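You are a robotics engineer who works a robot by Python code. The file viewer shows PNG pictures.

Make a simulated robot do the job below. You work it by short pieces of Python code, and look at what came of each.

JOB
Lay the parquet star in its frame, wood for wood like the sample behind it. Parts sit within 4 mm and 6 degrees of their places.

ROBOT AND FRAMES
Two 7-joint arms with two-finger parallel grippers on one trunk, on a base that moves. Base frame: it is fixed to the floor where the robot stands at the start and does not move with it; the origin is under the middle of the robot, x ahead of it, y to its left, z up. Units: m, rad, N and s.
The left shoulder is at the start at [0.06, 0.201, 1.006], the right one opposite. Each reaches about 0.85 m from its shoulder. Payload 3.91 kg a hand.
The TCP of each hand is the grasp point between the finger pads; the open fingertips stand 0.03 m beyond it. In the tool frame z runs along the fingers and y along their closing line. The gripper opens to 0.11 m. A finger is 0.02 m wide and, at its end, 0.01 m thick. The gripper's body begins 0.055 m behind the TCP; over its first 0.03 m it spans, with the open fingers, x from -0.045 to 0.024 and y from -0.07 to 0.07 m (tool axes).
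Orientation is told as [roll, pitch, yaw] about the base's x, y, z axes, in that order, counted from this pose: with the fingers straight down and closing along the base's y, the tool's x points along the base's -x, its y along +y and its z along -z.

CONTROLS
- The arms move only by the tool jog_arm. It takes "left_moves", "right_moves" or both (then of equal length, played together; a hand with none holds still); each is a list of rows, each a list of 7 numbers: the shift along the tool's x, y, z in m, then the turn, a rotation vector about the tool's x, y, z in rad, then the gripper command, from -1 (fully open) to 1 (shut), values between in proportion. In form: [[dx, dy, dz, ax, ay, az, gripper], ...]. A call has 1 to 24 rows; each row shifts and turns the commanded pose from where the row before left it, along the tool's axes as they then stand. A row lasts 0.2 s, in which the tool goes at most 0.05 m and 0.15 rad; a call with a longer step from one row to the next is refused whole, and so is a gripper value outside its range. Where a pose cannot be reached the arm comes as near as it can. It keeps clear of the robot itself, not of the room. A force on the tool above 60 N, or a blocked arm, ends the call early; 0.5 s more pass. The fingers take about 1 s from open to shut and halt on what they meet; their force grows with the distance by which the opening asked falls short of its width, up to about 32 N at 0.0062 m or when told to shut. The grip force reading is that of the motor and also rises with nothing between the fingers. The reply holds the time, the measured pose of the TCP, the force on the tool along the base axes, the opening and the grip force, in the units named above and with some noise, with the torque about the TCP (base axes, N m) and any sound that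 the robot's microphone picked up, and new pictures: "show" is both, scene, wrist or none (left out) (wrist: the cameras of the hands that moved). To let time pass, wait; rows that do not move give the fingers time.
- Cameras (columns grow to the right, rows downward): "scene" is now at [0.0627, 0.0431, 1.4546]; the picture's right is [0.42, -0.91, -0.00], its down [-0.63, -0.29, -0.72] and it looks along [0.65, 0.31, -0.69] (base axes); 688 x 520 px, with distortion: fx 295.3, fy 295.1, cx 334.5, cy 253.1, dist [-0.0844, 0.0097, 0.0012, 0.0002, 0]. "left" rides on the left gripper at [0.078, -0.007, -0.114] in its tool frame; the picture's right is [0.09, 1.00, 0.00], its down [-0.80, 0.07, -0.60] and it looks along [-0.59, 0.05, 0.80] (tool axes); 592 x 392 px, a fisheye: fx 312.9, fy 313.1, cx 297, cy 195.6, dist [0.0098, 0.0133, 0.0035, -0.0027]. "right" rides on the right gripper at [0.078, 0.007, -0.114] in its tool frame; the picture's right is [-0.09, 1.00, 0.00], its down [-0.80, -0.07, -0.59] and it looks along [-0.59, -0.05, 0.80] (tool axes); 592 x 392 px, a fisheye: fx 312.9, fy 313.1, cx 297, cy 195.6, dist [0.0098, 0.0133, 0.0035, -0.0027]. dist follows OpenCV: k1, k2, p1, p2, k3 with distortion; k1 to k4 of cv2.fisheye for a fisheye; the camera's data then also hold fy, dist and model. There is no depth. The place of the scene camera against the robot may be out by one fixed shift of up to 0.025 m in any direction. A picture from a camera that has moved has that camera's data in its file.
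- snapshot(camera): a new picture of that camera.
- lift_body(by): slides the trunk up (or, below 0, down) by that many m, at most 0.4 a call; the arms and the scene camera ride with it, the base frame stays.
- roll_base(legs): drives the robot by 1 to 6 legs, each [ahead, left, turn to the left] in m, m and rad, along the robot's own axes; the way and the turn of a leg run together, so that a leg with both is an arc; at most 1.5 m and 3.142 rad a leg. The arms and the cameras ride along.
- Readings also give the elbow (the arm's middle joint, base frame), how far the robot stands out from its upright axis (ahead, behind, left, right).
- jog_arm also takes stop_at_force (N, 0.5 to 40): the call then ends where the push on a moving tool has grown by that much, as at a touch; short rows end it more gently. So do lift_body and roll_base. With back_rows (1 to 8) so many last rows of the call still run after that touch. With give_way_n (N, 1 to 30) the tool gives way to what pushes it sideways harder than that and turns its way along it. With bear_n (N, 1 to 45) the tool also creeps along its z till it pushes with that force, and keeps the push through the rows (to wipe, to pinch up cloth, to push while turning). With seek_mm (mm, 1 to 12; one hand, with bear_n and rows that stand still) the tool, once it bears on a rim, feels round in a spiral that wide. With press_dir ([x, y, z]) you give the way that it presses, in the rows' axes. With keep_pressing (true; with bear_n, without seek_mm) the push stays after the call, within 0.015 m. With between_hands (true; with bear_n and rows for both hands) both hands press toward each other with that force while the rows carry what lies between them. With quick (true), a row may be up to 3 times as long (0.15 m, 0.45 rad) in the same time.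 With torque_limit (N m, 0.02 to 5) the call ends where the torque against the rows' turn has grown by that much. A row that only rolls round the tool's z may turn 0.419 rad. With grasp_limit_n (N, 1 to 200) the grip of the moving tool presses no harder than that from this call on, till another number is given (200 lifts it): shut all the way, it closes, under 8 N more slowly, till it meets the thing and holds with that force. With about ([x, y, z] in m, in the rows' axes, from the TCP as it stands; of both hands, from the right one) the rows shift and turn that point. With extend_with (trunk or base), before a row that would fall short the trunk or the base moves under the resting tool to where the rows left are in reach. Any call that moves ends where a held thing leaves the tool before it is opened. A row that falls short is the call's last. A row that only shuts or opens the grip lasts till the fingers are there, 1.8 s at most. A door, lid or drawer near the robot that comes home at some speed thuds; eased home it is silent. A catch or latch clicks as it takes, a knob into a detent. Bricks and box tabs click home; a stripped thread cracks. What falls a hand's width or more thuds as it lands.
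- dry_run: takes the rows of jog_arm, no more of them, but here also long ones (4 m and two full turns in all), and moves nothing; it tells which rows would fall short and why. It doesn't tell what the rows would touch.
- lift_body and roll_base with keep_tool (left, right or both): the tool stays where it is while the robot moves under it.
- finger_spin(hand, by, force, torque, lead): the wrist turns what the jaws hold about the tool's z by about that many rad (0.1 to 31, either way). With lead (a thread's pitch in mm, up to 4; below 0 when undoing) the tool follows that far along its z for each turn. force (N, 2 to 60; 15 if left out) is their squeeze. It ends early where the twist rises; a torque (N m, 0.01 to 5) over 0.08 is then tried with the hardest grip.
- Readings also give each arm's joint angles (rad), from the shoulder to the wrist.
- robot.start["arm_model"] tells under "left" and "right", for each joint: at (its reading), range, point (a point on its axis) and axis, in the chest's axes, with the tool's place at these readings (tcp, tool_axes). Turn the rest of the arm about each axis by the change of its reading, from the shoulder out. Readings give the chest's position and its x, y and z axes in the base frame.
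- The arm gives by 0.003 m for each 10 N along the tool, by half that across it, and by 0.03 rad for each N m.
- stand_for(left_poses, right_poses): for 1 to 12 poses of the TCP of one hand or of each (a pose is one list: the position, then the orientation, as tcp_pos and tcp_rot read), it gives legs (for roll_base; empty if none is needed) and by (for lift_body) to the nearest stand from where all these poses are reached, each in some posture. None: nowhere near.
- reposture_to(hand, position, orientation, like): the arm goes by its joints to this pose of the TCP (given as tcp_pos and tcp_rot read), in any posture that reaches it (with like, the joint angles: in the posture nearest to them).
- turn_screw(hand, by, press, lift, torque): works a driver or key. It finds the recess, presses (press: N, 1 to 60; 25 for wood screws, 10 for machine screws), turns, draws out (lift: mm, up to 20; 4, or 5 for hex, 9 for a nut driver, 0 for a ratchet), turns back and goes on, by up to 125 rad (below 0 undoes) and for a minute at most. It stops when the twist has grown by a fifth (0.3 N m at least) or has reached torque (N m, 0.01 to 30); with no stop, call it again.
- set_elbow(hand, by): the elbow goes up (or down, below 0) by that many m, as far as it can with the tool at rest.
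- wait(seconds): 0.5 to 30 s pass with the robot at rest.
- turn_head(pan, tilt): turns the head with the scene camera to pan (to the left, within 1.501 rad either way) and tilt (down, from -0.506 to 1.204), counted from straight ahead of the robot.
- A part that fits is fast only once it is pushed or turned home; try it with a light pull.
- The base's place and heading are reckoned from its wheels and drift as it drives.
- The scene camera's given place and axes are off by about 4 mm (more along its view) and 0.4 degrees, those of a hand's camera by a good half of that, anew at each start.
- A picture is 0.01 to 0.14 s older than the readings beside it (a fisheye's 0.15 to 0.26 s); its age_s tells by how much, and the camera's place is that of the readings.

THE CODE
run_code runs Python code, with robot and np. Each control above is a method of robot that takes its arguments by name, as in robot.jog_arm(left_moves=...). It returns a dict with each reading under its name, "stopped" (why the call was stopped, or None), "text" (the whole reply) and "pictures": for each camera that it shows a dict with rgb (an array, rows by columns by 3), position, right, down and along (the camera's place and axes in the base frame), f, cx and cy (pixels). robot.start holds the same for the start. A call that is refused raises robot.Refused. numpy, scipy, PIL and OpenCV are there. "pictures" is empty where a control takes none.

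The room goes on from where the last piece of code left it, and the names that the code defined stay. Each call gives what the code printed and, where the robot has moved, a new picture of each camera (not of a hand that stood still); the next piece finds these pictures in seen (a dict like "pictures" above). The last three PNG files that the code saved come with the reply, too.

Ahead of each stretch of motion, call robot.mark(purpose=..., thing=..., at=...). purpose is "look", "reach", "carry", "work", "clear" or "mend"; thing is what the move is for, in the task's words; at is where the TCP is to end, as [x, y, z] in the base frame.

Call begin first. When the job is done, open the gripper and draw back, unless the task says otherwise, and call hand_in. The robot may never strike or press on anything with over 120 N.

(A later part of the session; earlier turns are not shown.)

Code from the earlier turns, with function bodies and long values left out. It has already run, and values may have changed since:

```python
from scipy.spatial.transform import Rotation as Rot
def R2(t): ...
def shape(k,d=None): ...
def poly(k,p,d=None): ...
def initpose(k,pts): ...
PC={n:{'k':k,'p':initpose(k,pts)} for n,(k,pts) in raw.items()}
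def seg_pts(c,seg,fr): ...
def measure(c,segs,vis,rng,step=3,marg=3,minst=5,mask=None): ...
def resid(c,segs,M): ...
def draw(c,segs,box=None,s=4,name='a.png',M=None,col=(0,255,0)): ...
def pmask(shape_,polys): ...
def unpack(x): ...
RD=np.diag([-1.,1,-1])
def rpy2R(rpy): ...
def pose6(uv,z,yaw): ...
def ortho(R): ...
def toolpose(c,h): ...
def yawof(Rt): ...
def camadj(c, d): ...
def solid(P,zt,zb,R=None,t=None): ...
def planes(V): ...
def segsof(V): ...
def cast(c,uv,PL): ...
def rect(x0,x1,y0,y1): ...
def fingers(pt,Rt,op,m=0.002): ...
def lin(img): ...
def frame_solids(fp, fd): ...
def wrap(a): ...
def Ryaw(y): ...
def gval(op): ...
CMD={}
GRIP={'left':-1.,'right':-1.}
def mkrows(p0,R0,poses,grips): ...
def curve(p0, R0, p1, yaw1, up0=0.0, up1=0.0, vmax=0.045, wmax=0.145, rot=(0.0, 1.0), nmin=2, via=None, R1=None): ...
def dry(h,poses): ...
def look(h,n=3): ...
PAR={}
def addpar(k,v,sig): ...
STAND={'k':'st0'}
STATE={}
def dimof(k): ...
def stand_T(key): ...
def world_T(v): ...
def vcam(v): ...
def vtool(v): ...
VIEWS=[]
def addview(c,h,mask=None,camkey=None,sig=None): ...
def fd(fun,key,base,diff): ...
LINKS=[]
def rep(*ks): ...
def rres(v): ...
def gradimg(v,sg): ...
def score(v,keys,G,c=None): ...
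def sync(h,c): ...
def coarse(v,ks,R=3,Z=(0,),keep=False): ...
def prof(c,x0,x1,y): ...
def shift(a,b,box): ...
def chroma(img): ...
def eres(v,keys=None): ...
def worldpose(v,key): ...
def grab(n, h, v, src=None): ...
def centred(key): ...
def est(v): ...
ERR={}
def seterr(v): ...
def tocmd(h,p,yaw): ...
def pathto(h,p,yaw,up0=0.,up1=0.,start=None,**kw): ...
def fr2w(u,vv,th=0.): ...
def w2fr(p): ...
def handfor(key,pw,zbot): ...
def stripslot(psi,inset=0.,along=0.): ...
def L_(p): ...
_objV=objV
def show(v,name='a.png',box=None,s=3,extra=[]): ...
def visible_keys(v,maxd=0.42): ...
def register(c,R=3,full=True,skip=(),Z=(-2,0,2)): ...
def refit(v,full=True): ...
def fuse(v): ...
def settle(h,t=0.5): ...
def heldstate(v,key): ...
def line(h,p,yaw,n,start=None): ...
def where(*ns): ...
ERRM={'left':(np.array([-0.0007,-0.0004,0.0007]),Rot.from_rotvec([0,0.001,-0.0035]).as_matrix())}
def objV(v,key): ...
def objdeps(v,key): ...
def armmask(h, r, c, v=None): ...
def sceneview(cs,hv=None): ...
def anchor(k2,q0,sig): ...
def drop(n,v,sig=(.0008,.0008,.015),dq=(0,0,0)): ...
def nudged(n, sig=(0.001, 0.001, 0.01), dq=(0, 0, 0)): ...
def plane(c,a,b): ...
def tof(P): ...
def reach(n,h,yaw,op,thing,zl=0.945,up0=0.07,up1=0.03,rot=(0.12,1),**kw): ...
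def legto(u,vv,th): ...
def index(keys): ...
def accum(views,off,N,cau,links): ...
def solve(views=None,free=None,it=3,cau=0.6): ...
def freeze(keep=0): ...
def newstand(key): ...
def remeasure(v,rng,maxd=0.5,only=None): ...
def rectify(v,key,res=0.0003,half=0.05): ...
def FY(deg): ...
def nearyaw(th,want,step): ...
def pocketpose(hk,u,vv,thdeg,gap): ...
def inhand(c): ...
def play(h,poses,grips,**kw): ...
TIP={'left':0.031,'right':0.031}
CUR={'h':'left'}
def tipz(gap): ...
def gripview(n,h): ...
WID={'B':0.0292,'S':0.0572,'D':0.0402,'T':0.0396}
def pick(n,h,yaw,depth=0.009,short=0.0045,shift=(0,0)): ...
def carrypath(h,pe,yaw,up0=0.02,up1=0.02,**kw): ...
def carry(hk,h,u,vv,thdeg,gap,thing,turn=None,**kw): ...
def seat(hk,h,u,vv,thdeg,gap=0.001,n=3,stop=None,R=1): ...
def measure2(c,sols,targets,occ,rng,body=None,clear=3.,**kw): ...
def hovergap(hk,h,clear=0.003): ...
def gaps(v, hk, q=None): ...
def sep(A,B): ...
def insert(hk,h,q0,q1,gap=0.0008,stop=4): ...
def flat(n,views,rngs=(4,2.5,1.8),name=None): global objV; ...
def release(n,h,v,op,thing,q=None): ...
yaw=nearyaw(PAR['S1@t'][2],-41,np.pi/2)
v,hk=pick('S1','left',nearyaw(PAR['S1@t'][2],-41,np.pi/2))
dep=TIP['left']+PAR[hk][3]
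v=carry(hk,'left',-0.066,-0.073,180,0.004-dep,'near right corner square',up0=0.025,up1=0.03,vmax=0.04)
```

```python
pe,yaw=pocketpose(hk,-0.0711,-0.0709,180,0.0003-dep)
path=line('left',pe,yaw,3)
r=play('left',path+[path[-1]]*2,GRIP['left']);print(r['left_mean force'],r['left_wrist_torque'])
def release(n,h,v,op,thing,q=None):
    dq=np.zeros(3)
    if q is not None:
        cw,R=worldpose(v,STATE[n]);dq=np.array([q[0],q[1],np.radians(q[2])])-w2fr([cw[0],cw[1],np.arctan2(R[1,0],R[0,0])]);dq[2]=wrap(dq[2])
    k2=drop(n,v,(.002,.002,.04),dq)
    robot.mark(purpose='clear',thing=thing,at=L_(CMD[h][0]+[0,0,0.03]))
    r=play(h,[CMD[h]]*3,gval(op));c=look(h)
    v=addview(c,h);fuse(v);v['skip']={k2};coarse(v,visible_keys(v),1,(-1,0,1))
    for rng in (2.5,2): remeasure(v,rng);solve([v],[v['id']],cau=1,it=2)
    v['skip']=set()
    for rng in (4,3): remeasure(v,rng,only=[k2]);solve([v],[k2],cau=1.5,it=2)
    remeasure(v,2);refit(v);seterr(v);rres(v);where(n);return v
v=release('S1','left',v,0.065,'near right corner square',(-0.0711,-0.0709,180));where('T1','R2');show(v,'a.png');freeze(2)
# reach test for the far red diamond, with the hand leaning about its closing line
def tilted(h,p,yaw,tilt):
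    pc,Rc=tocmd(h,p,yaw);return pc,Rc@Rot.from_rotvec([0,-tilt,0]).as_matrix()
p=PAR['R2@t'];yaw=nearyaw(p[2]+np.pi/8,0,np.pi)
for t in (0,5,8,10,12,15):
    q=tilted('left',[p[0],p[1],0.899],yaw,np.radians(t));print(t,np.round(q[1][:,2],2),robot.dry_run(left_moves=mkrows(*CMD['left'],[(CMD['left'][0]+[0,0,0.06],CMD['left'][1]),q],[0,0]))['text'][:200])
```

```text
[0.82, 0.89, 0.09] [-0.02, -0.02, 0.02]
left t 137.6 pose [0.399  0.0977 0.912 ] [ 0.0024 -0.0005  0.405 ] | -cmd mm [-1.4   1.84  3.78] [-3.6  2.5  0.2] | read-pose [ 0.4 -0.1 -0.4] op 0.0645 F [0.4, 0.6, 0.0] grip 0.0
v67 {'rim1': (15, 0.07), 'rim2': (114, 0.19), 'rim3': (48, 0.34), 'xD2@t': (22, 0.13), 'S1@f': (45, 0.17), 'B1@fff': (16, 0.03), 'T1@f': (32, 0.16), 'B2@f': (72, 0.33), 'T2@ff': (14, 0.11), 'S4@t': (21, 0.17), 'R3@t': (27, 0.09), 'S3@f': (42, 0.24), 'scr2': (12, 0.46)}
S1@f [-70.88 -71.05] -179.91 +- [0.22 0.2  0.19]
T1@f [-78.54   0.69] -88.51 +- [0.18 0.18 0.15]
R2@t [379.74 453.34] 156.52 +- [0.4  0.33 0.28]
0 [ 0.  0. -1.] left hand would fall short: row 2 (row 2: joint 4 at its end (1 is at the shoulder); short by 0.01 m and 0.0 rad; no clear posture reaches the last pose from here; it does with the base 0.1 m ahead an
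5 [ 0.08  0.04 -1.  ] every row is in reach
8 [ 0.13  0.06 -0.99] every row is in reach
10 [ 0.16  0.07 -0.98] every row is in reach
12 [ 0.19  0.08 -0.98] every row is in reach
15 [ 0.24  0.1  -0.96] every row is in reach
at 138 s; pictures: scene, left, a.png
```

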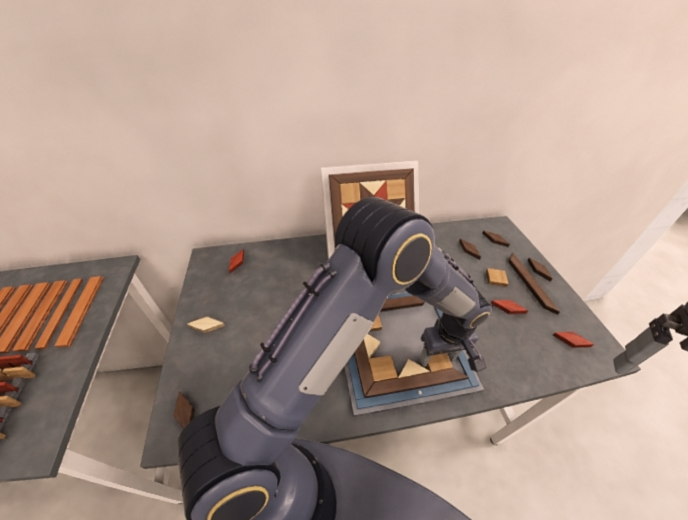

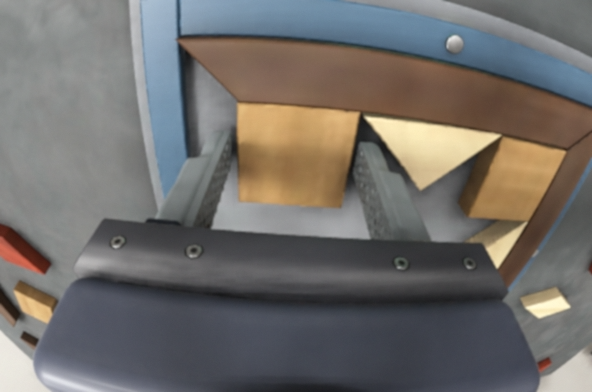

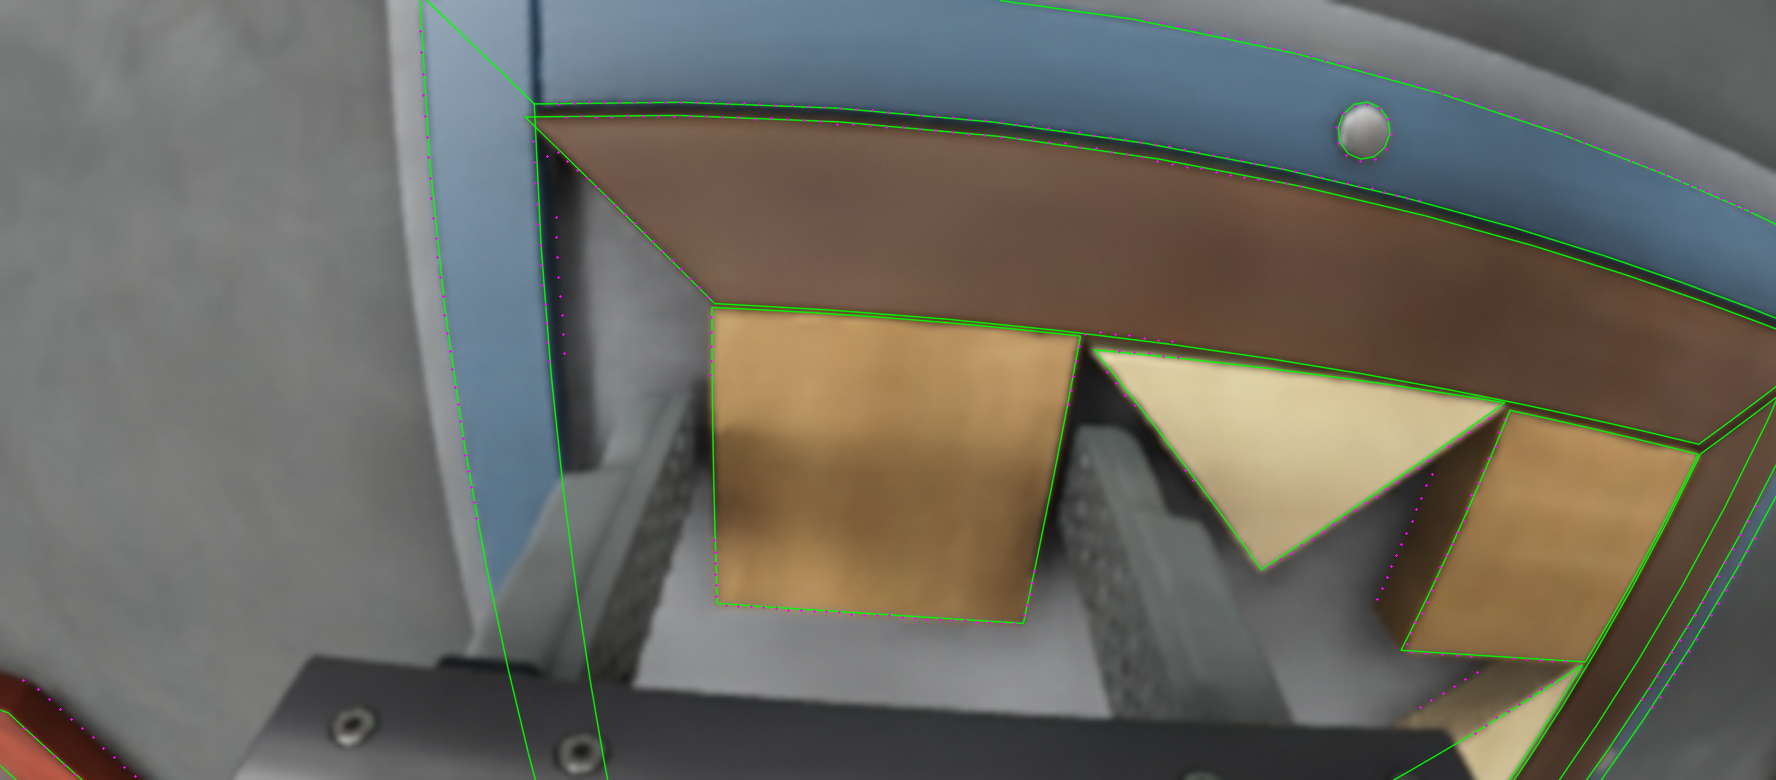

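```python
import inspect, types
names=[k for k,v in globals().items() if isinstance(v,types.FunctionType)]
LEAN={'left':0.,'right':0.};LK={}
def Ly(t): return Rot.from_rotvec([0,-t,0]).as_matrix()
def tipeff(h): return TIP[h]*np.cos(LEAN[h])+0.0095*abs(np.sin(LEAN[h]))
def tocmd(h,p,yaw):
    Rs,ts=stand_T(STAND['k']);p=Rs.T@(np.array(p,float)-ts);R=Rs.T@Ryaw(yaw)@Ly(LEAN[h]);dp,dR=ERR.get(h,(np.zeros(3),np.eye(3)))
    return p-dp,dR.T@R
def handR(Rt,key): return Rt@Ly(-LK.get(key,0.))@RD
def worldpose(v,key):
    p=PAR[key];pt,Rt=vtool(v);Rh=handR(Rt,key);R=Rh@Rot.from_euler('zyx',[p[2],p[5],p[4]]).as_matrix()
    return pt+Rh@[p[0],p[1],p[3]],R
_objV0=_objV
def _objV(v,key):
    if '@h' in key:
        k=PC[key.split('@')[0]]['k'];c,R=worldpose(v,key);return solid(shape(k,dimof(k)),0,-PAR['z'][1],R,c)
    return _objV0(v,key)
def grab(n,h,v,src=None):
    src=src or STATE[n];key=n+'@h';PC[n]['hand']=h
    while key in PAR: key+='h'
    LK[key]=LEAN[h]
    pt,Rt=vtool(v);Rh=handR(Rt,key);zi=0 if '@t' in src else 2;p=PAR[src];q=Rh.T@(np.r_[p[:2],PAR['z'][zi]+PAR['z'][1]]-pt)
    addpar(key,[q[0],q[1],wrap(p[2]-yawof(Rt)[2]),q[2],0,0],[.003,.003,.05,.003,.01,.01]);STATE[n]=key
    v['objs']=[key if k==src else k for k in v['objs']]
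    def fn():
        c,R=worldpose(v,key);Rh=handR(vtool(v)[1],key);d=Rh.T@(c-np.r_[PAR[src][:2],PAR['z'][zi]+PAR['z'][1]])
        return np.r_[d/[.0002 if PC[n]['k']=='B' else .0006,.003,.0002],R[:2,2]/0.002]
    LINKS.append((fn,[key,src,'z',v['id'],v['st']]));return key
def tipz(gap): return PAR['z'][2]+PAR['z'][1]+gap+tipeff(CUR['h'])
def hovergap(hk,h,clear=0.003): return PAR['z'][1]-(tipeff(h)+PAR[hk][3])+clear
def pick(n,h,yaw,depth=0.009,short=0.0045,shift=(0,0)):
    p=PAR[STATE[n]];z=PAR['z'];pe=np.r_[p[:2]+R2(yaw)@(np.array(shift)-[0.0265*np.sin(LEAN[h]),0]),z[0]+z[1]+tipeff(h)-depth]
    path=pathto(h,pe,yaw,0,min(0.03,0.4*(CMD[h][0][2]-pe[2])),vmax=0.025)
    r=play(h,path+[path[-1]]*2,[GRIP[h]]*(len(path)+1)+[gval(WID[PC[n]['k']]-short)],grasp_limit_n=200)
    return gripview(n,h)
def reach(n,h,yaw,op,thing,zl=0.945,up0=0.07,up1=0.03,rot=(0.12,1),rise=0.,go=True,**kw):
    ERR[h]=ERRM.get(h,ERR.get(h));p=PAR[STATE[n]]
    pre=[(CMD[h][0]+[0,0,rise],CMD[h][1])] if rise else []
    xy=p[:2]-R2(yaw)@[0.0265*np.sin(LEAN[h]),0]
    path=pre+pathto(h,[xy[0],xy[1],zl],yaw,up0,up1,rot=rot,start=pre[-1] if pre else None,**kw);d=dry(h,path)['text'];print(len(path),d)
    if not go: print(tof([q[0] for q in path]).T);return path
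    assert d.startswith('every'),'not in reach'
    robot.mark(purpose='reach',thing=thing,at=L_([xy[0],xy[1],0.9]))
    r=play(h,path,[GRIP[h]]*2+[gval(op)]*(len(path)-2));c=settle(h);print(r[h+'_joint angles'])
    return register(c)
# check that the held-part model is unchanged for old keys
vv=[v for v in VIEWS if 'S1@h' in v['objs']][-1];print(np.abs(_objV(vv,'S1@h')-_objV0(vv,'S1@h')).max())
h='left';LEAN[h]=np.radians(9)
where('R2','W1','R1')
yaw=nearyaw(PAR['R2@t'][2]+np.pi/8,0,np.pi);print(np.degrees(wrap(yaw-PAR['frame'][2])))
path=reach('R2',h,yaw,0.056,'red diamond',rise=0.014,up0=0.05,go=False)
print(yawof(path[-1][1]))
print(dry(h,path+[tocmd(h,[*PAR['R2@t'][:2],0.897],yaw)])['text'])
```

```text
0.0
R2@t [379.74 453.34] 156.52 +- [0.4  0.33 0.28]
W1@t [-99.29 541.71] 19.82 +- [0.33 0.34 0.29]
R1@t [  2.92 297.7 ] 7.78 +- [0.2  0.18 0.07]
-0.980130098489204
18 every row is in reach
[[-70. -66. -39. -10.  19.  48.  77. 106. 135. 164. 193. 222. 251. 280.
  309. 338. 367. 376.]
 [-72. -67. -35.  -1.  34.  68. 102. 136. 171. 205. 239. 274. 308. 342.
  377. 411. 445. 455.]
 [ 61.  82.  96. 101. 104. 106. 107. 108. 109. 109. 109. 109. 108. 107.
  106. 103.  97.  81.]]
[ 0.0045595  -0.1604192   0.38931018]
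every row is in reach
at 138 s; pictures: scene
```

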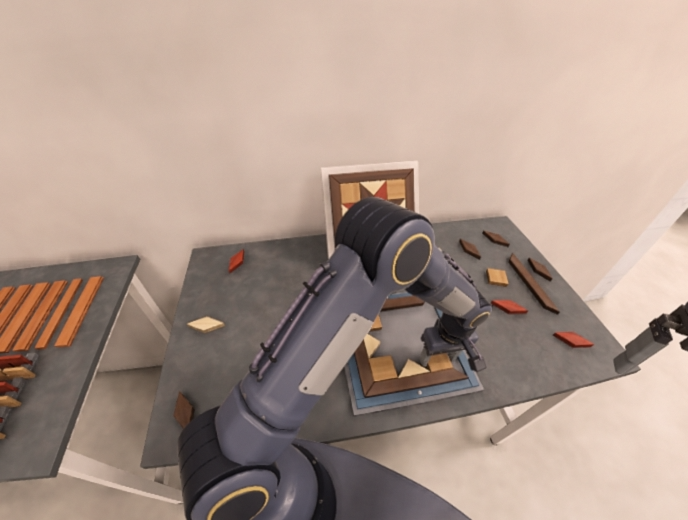

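```python
freeze(2)
v=reach('R2',h,yaw,0.056,'red diamond',rise=0.014,up0=0.05)
where('R2');show(v,'a.png',(100,0,492,260),3)
```

```text
18 every row is in reach
left t 142.3 pose [0.6036 0.7622 0.9411] [ 2.000e-04 -1.582e-01  3.900e-01] | -cmd mm [ 0.74  7.19 -1.29] [-4.8  0.4 -0. ] | read-pose [ 0.6 -0.7 -0.8] op 0.0558 F [0.6, -0.1, -0.7] grip 0.0
[0.709, 1.068, -0.042, 0.548, -0.213, 1.145, -0.117]
v68 coarse [ 0. -1.  0.] corr [ 0.6 -1.3 -0.2 -1.  -0.4 -1.3] true-cmd [ 1.39  5.86 -1.46] [-5.8 -0.  -1.3]
v68 {'R2@t': (93, 0.1)}
R2@t [379.81 453.5 ] 156.52 +- [0.38 0.31 0.14]
at 142 s; pictures: scene, left, a.png
```

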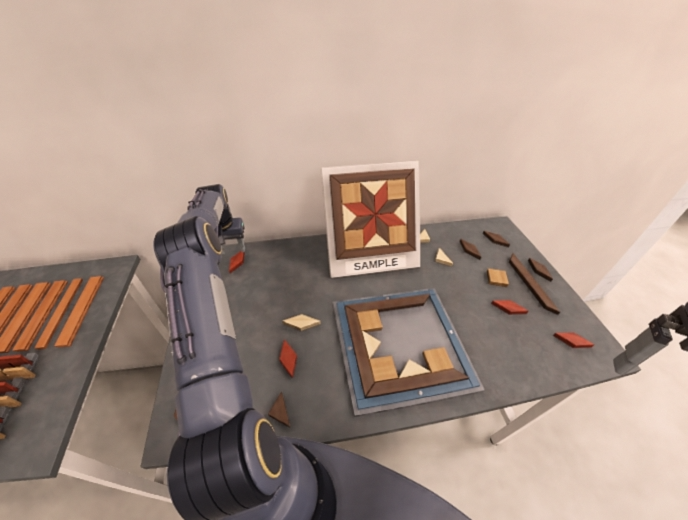

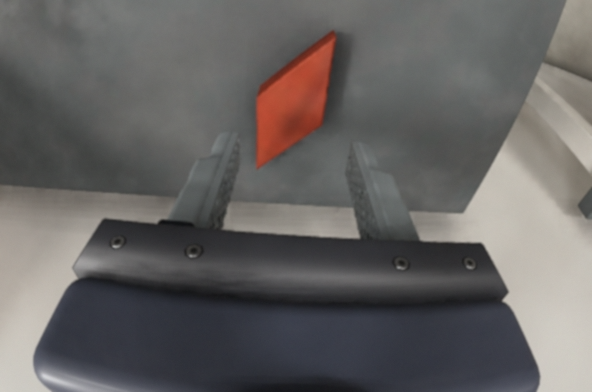

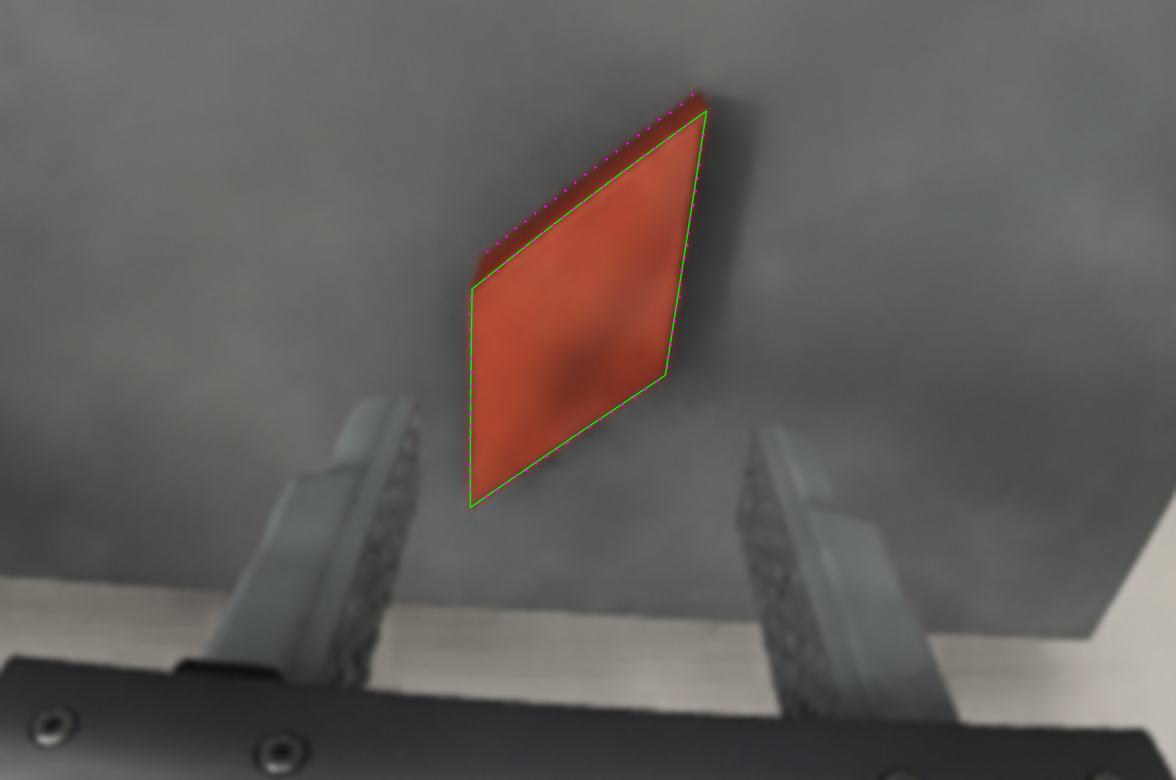

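```python
yaw=nearyaw(PAR['R2@t'][2]+np.pi/8,0,np.pi)
v,hk=pick('R2',h,yaw,depth=0.0102)
print('lowest corner depth',(tipeff(h)+PAR[hk][3])*1e3)
show(v,'a.png',(150,40,442,240),4)
```

```text
left t 144.8 pose [0.6001 0.7553 0.8998] [-0.0016 -0.1551  0.39  ] | -cmd mm [-0.1   5.13  0.08] [-8.4  0.6 -1.7] | read-pose [ 0.2  0.  -1.2] op 0.0394 F [-0.3, 0.4, 0.1] grip 18.7
true-cmd [ 0.16  5.17 -0.78] [-8.6  0.5 -2.9]
v69 {'R2@h': (78, 0.09)}
R2@h x,y mm [ 5.5  -0.03] deg 157.5 depth 8.39 tilt [ 2.2 -1.4]
lowest corner depth 9.492788658950063
at 145 s; pictures: scene, left, a.png
```

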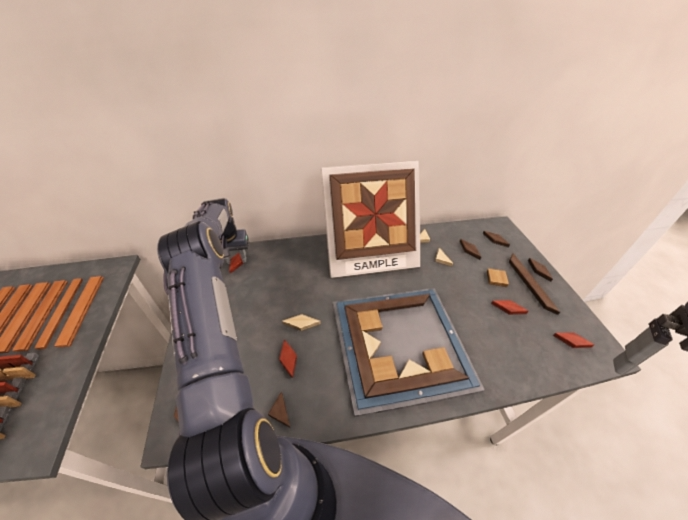

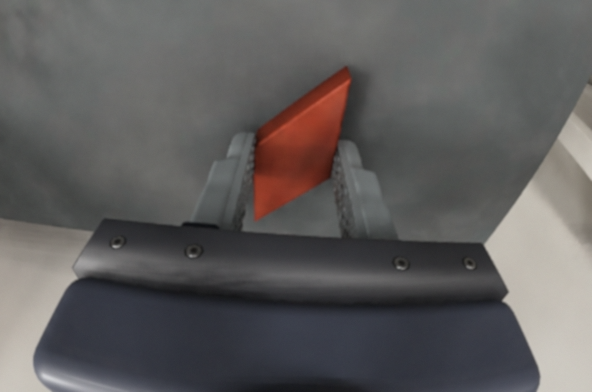

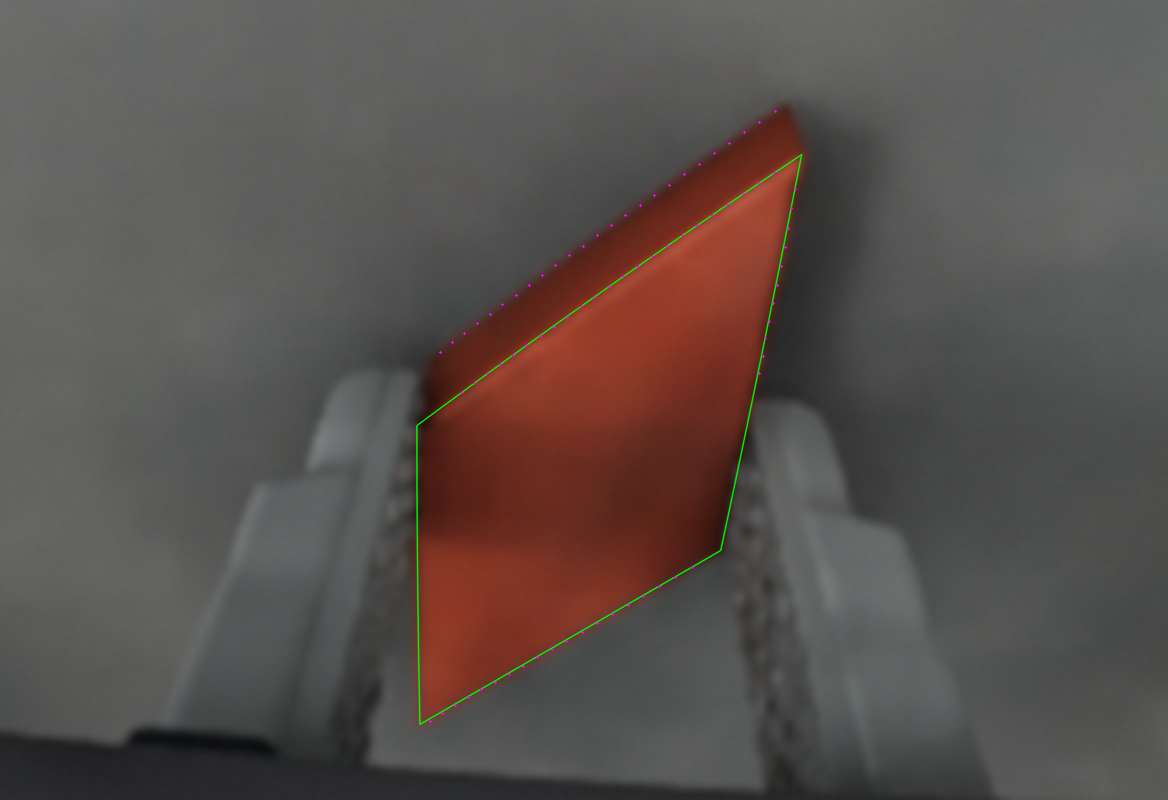

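```python
where('B1','B2','B3','S1','S2','S3','T1','T2');print(PAR['dim'],PAR['z'],PAR['fr'])
RD_=53.585
def nom(phi): return np.array([RD_*np.cos(np.radians(phi)),RD_*np.sin(np.radians(phi)),phi])*[1e-3,1e-3,1]
def gq(k,q,extra={}):
    A=poly(k,fr2w(q[0],q[1],np.radians(q[2])),dimof(k));o={}
    P={m:poly(PC[m]['k'],PAR[key],dimof(PC[m]['k'])) for m,key in STATE.items() if '@f' in key}
    for m,(kk,qq) in extra.items(): P[m]=poly(kk,fr2w(qq[0],qq[1],np.radians(qq[2])),dimof(kk))
    for m,B in P.items():
        d=sep(A,B)
        if d<0.005:o[m]=round(float(d*1e3),2)
    return o
for d in ([0,0,0],[0,.0005,0],[0,.0008,0],[-.0005,.0008,0],[-.001,.0008,0],[-.0005,.0008,0.5],[-.0005,.0008,-0.5]):
    q=nom(157.5)+d;print(d,gq('D',q),'| 112.5',gq('D',nom(112.5),{'R2':('D',q)}),'| 202.5',gq('D',nom(202.5),{'R2':('D',q)}))
print(gq('D',nom(67.5)))
```

```text
B1@fff [  0.75 114.66] -179.96 +- [0.23 0.17 0.05]
B2@f [-114.57   -0.65] -90.05 +- [0.17 0.18 0.04]
B3@f [114.58  -0.67] 89.98 +- [0.2  0.29 0.05]
S1@f [-70.9  -71.06] -179.91 +- [0.22 0.2  0.19]
S2@f [70.99 70.63] 89.82 +- [0.17 0.18 0.15]
S3@f [-69.41  70.43] 89.34 +- [0.16 0.16 0.09]
T1@f [-78.55   0.69] -88.51 +- [0.18 0.18 0.15]
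T2@ff [ 0.57 78.19] 179.98 +- [0.18 0.17 0.2 ]
[0.05678526 0.05725692 0.05663177 0.25540607 0.029051  ] [0.8609194  0.01530125 0.87296349 0.87959729] [0.13002866 0.14895304]
[0, 0, 0] {'T1': -0.05, 'B2': 2.03, 'S3': 0.89} | 112.5 {'B1': 2.13, 'T2': 0.95, 'S3': -0.12, 'R2': 0.86} | 202.5 {'S1': 1.8, 'T1': 0.19, 'B2': 2.11, 'R2': 0.86}
[0, 0.0005, 0] {'T1': 0.3, 'B2': 2.03, 'S3': 0.39} | 112.5 {'B1': 2.13, 'T2': 0.95, 'S3': -0.12, 'R2': 0.51} | 202.5 {'S1': 1.8, 'T1': 0.19, 'B2': 2.11, 'R2': 1.36}
[0, 0.0008, 0] {'T1': 0.51, 'B2': 2.03, 'S3': 0.09} | 112.5 {'B1': 2.13, 'T2': 0.95, 'S3': -0.12, 'R2': 0.29} | 202.5 {'S1': 1.8, 'T1': 0.19, 'B2': 2.11, 'R2': 1.66}
[-0.0005, 0.0008, 0] {'T1': 0.16, 'B2': 1.53, 'S3': 0.1} | 112.5 {'B1': 2.13, 'T2': 0.95, 'S3': -0.12, 'R2': 0.65} | 202.5 {'S1': 1.8, 'T1': 0.19, 'B2': 2.11, 'R2': 1.66}
[-0.001, 0.0008, 0] {'T1': -0.19, 'B2': 1.03, 'S3': 0.1} | 112.5 {'B1': 2.13, 'T2': 0.95, 'S3': -0.12, 'R2': 1.0} | 202.5 {'S1': 1.8, 'T1': 0.19, 'B2': 2.11, 'R2': 1.66}
[-0.0005, 0.0008, 0.5] {'T1': 0.23, 'B2': 1.36, 'S3': 0.03} | 112.5 {'B1': 2.13, 'T2': 0.95, 'S3': -0.12, 'R2': 0.22} | 202.5 {'S1': 1.8, 'T1': 0.19, 'B2': 2.11, 'R2': 1.59}
[-0.0005, 0.0008, -0.5] {'T1': 0.09, 'B2': 1.71, 'S3': 0.17} | 112.5 {'B1': 2.13, 'T2': 0.95, 'S3': -0.12, 'R2': 0.58} | 202.5 {'S1': 1.8, 'T1': 0.19, 'B2': 2.11, 'R2': 1.24}
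{'B1': 2.19, 'T2': 0.13, 'S2': 1.69}
at 145 s; pictures: none, as the robot has not moved
```

```python
q=nom(157.5)+[-.0005,.0006,0];ax=np.array([np.cos(np.radians(157.5)),np.sin(np.radians(157.5)),0]);qe=q-0.008*ax
print(gq('D',qe))
v=carry(hk,h,*qe,0.004,'red diamond',up0=0.03,up1=0.02)
print(gaps(v,hk));show(v,'a.png',(100,0,492,260),3)
```

```text
{'T1': 3.08, 'S3': 3.35}
25 every row is in reach
left t 151.9 pose [0.3842 0.1913 0.9255] [ 1.000e-04 -1.558e-01  4.058e-01] | -cmd mm [-1.96  3.85  3.82] [-5.7  2.6 -1.5] | read-pose [-0.5 -1.4  0.6] op 0.0394 F [0.3, -0.4, -0.6] grip 18.6
[-0.01, 0.13, 0.07] [0.01, -0.01, 0.01] [-0.665, 0.909, -0.307, 1.866, -0.436, 0.508, 1.428]
v70 coarse [0. 0. 0.] corr [-0.1 -0.6 -0.2  0.2  1.4 -1. ] true-cmd [-2.06  3.25  3.67] [-5.6  4.  -2.5]
v70 {'rim1': (51, 0.19), 'rim3': (137, 0.24), 'xD2@t': (10, 0.11), 'S1@f': (79, 0.23), 'B1@fff': (59, 0.24), 'R1@t': (35, 0.12), 'T1@f': (59, 0.18), 'B2@f': (40, 1.02), 'T2@ff': (9, 0.27), 'S2@f': (3, 0.32), 'S3@f': (18, 0.11), 'R2@h': (77, 0.2), 'scr1': (8, 0.27), 'scr3': (12, 0.29)}
held in frame: u,v mm [-42.35  20.62] deg 157.31 bottom over floor 14.18 tilt mrad [ 1.  -2.3]
tips over tops 4.98
{'T1': 5.07, 'S3': 0.8}
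at 152 s; pictures: scene, left, a.png
```

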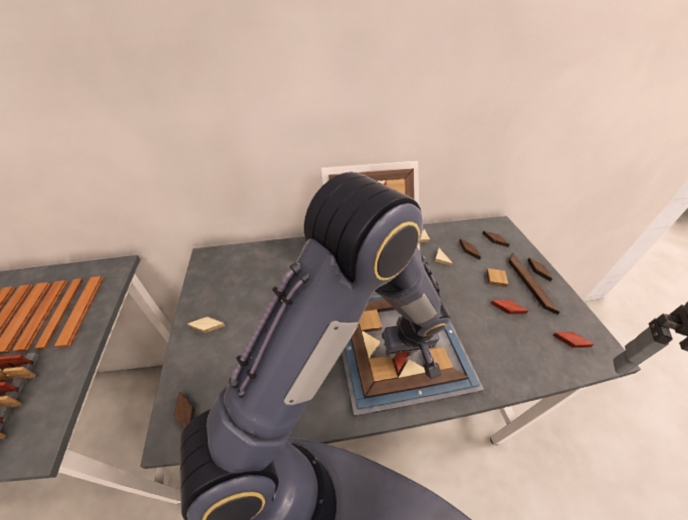

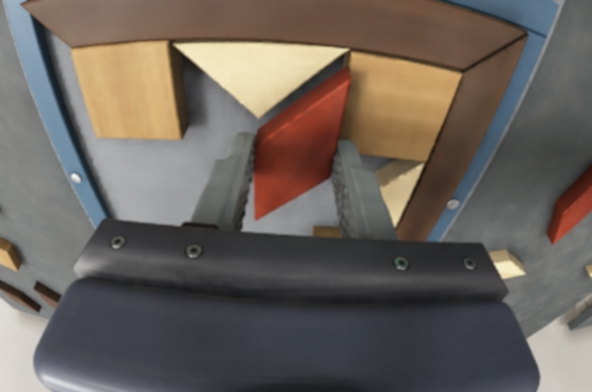

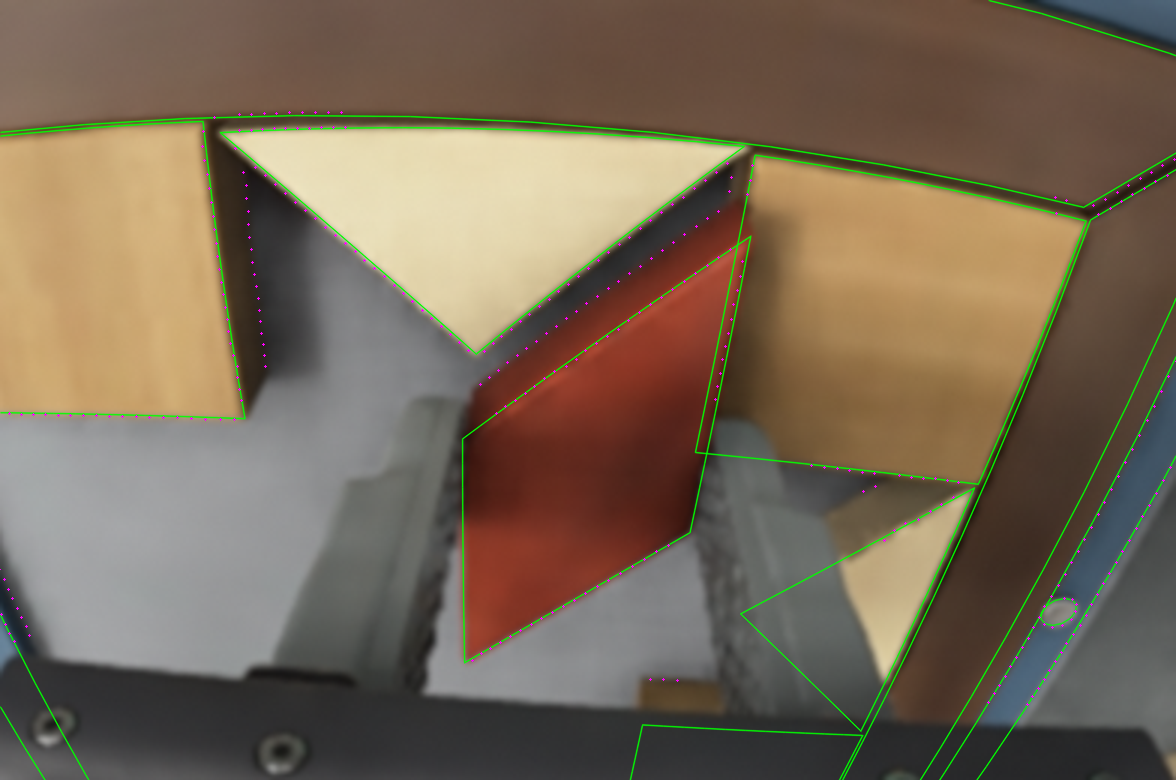

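```python
q=nom(157.5)+[-.0005,.0004,0]
v=seat(hk,h,*q,gap=0.001,n=3)
print(gaps(v,hk));show(v,'a.png',(100,0,492,260),3)
```

```text
left t 153.4 pose [0.3771 0.1876 0.9214] [ 0.002  -0.1545  0.405 ] | -cmd mm [-1.85  2.93  3.69] [-5.1  6.5 -5.2] | read-pose [ 1.9 -0.2 -0.3] op 0.0394 F [-0.5, 1.0, -0.3] grip 18.9
F u,v,z [ 0.   -0.15] -0.13 [-0.03, 0.02, 0.0]
v71 coarse [-1.  0.  0.] corr [ 0.9  0.2 -0.  -0.3 -0.4  0.2] true-cmd [-0.97  3.16  3.67] [-5.5  6.1 -4.9]
v71 {'rim1': (47, 0.19), 'rim2': (7, 0.14), 'rim3': (126, 0.23), 'xD2@t': (8, 0.13), 'S1@f': (77, 0.35), 'B1@fff': (54, 0.16), 'R1@t': (36, 0.11), 'T1@f': (54, 0.19), 'B2@f': (64, 0.57), 'T2@ff': (6, 0.09), 'S3@f': (6, 0.13), 'R2@h': (53, 0.15), 'scr1': (8, 0.26), 'scr3': (12, 0.45)}
held in frame: u,v mm [-49.06  20.44] deg 157.36 bottom over floor 10.1 tilt mrad [ 0.9 -2.8]
tips over tops 0.9
{'T1': 0.27, 'B2': 2.59, 'S3': 1.0}
at 153 s; pictures: scene, left, a.png
```

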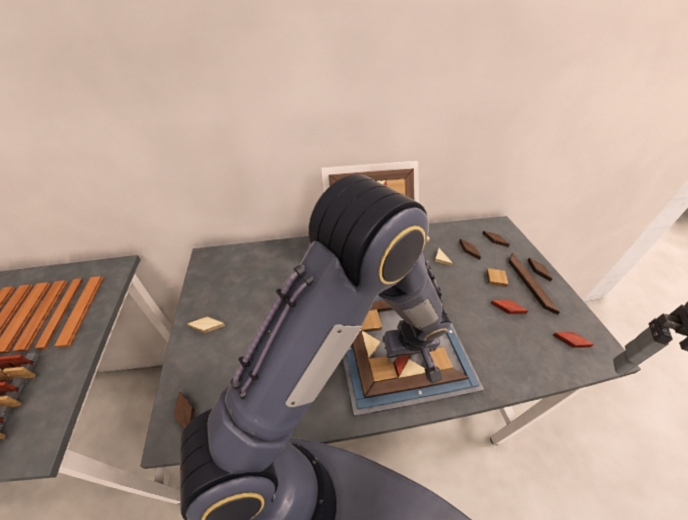

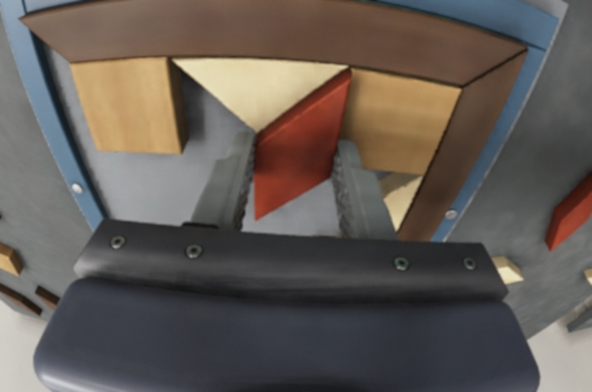

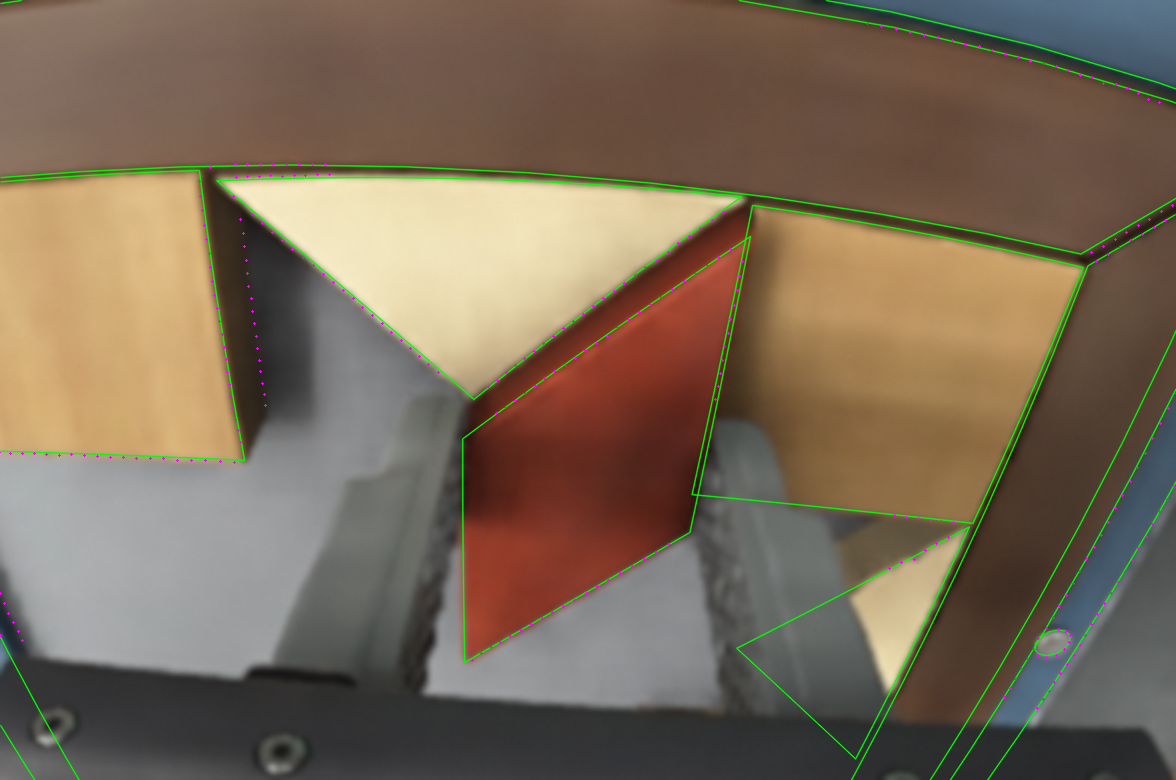

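```python
q=nom(157.5)+[-.0007,.0005,0]
r=play(h,line(h,*pocketpose(hk,*q,0.001),2),GRIP[h])
nudged('T1',(.0005,.0005,.01))
v=release('R2',h,v,0.05,'red diamond',q=q)
where('T1','S3');flat('R2',[v]);show(v,'a.png',(100,0,492,260),3)
```

```text
left t 155.3 pose [0.3759 0.187  0.9211] [ 0.0012 -0.1599  0.413 ] | -cmd mm [-1.75  2.27  3.3 ] [-3.7  3.2  0.2] | read-pose [ 0.2 -0.2 -0.9] op 0.0497 F [-0.6, 0.1, 0.9] grip 0.1
v72 {'rim1': (45, 0.14), 'rim2': (45, 0.29), 'rim3': (124, 0.21), 'xD2@t': (5, 0.08), 'S1@f': (77, 0.34), 'B1@fff': (53, 0.17), 'R1@t': (37, 0.11), 'T1@ff': (21, 0.07), 'B2@f': (77, 0.4), 'T2@ff': (3, 0.02), 'S3@f': (16, 0.12), 'R2@f': (43, 0.14), 'scr1': (8, 0.41), 'scr3': (12, 0.29)}
R2@f [-49.94  19.86] 158.09 +- [0.29 0.2  0.19]
T1@ff [-78.61   0.73] -88.85 +- [0.28 0.5  0.37]
S3@f [-69.4   70.43] 89.35 +- [0.16 0.16 0.08]
R2 shift [  1.    0.2 -10.3  -2.   23.2 -42.3] +- [ 2.4  0.1  7.4  1.4 52.8 43.7] corner heights [-3.6 -2.8 -0.4 -1.2]
at 155 s; pictures: scene, left, a.png
```

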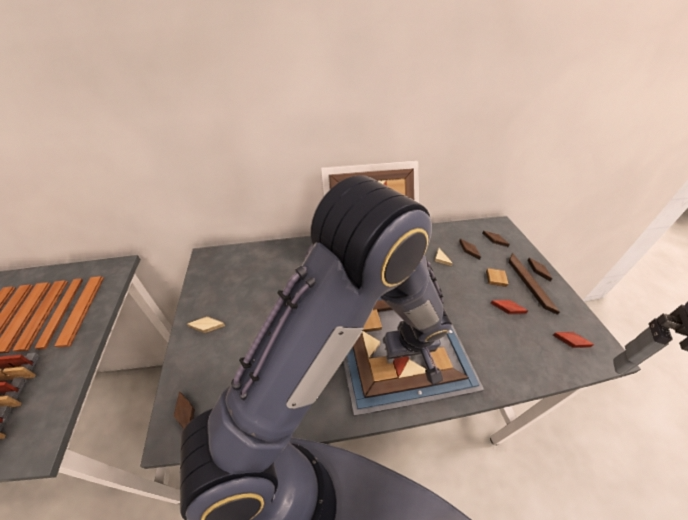

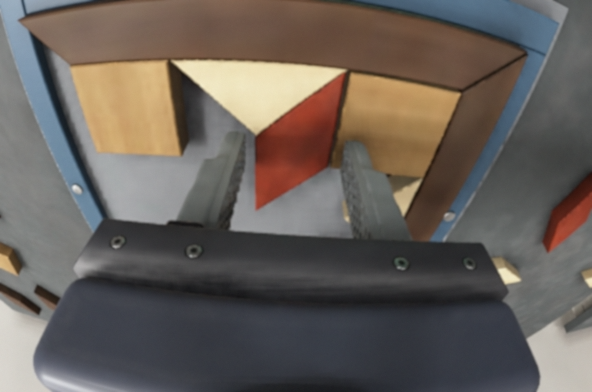

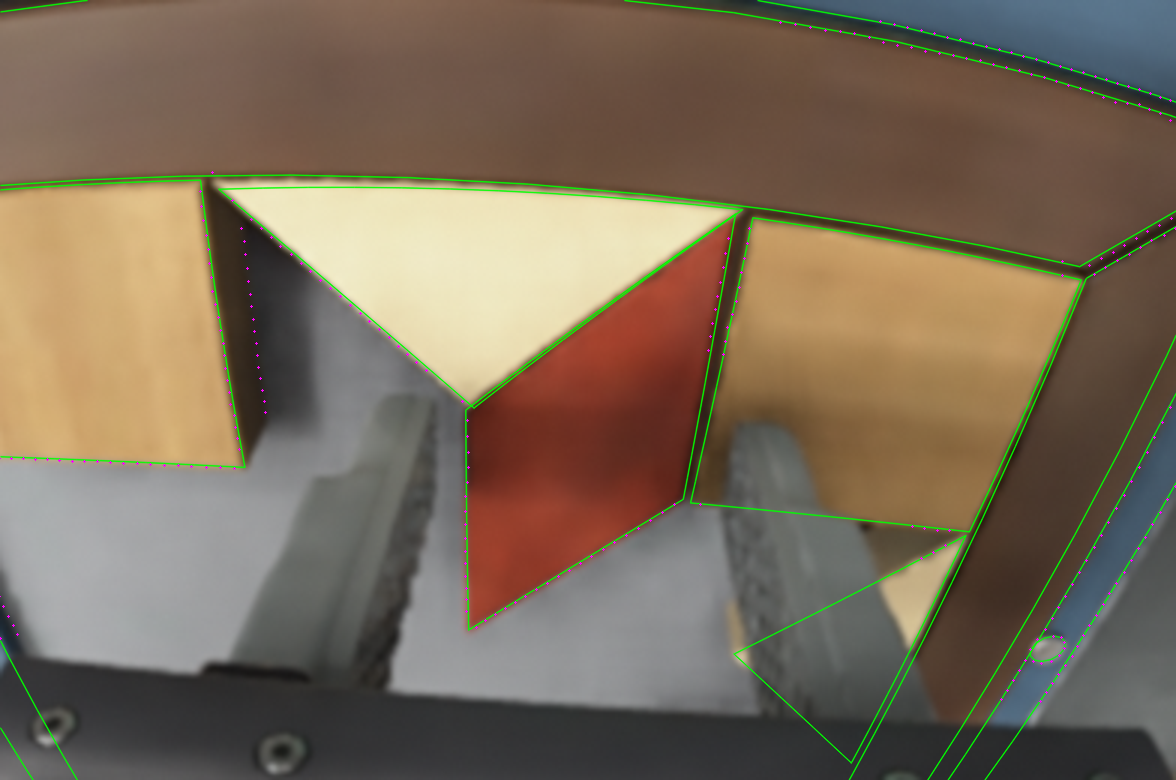

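```python
nudged('T1',(.0008,.0005,.01),(-.0007,0,0))
LEAN[h]=0.
yaw=nearyaw(PAR['W1@t'][2]+np.pi/8,42,np.pi);print(np.degrees(wrap(yaw-PAR['frame'][2])))
freeze(2)
v=reach('W1',h,yaw,0.056,'dark diamond',up0=0.045,up1=0.02)
where('W1');show(v,'a.png',(100,0,492,260),3)
```

```text
42.276436006638065
14 every row is in reach
left t 159.2 pose [0.1322 0.652  0.9453] [2.7000e-03 4.0000e-04 1.1465e+00] | -cmd mm [0.53 3.92 2.58] [-4.7  3.9  1.2] | read-pose [ 1.5 -1.2 -1. ] op 0.0557 F [-0.5, 0.5, 0.1] grip 0.0
[0.574, 0.18, -0.883, 2.342, 0.258, 0.347, -0.319]
v73 coarse [-3. -1.  2.] corr [ 0.2 -0.5 -0.2 -0.4  0.9 -1.7] true-cmd [0.74 3.46 2.36] [-5.1  4.8 -0.5]
v73 {'xD1@t': (5, 0.14), 'W1@t': (91, 0.25)}
W1@t [-99.21 541.81] 19.55 +- [0.3  0.31 0.16]
at 159 s; pictures: scene, left, a.png
```

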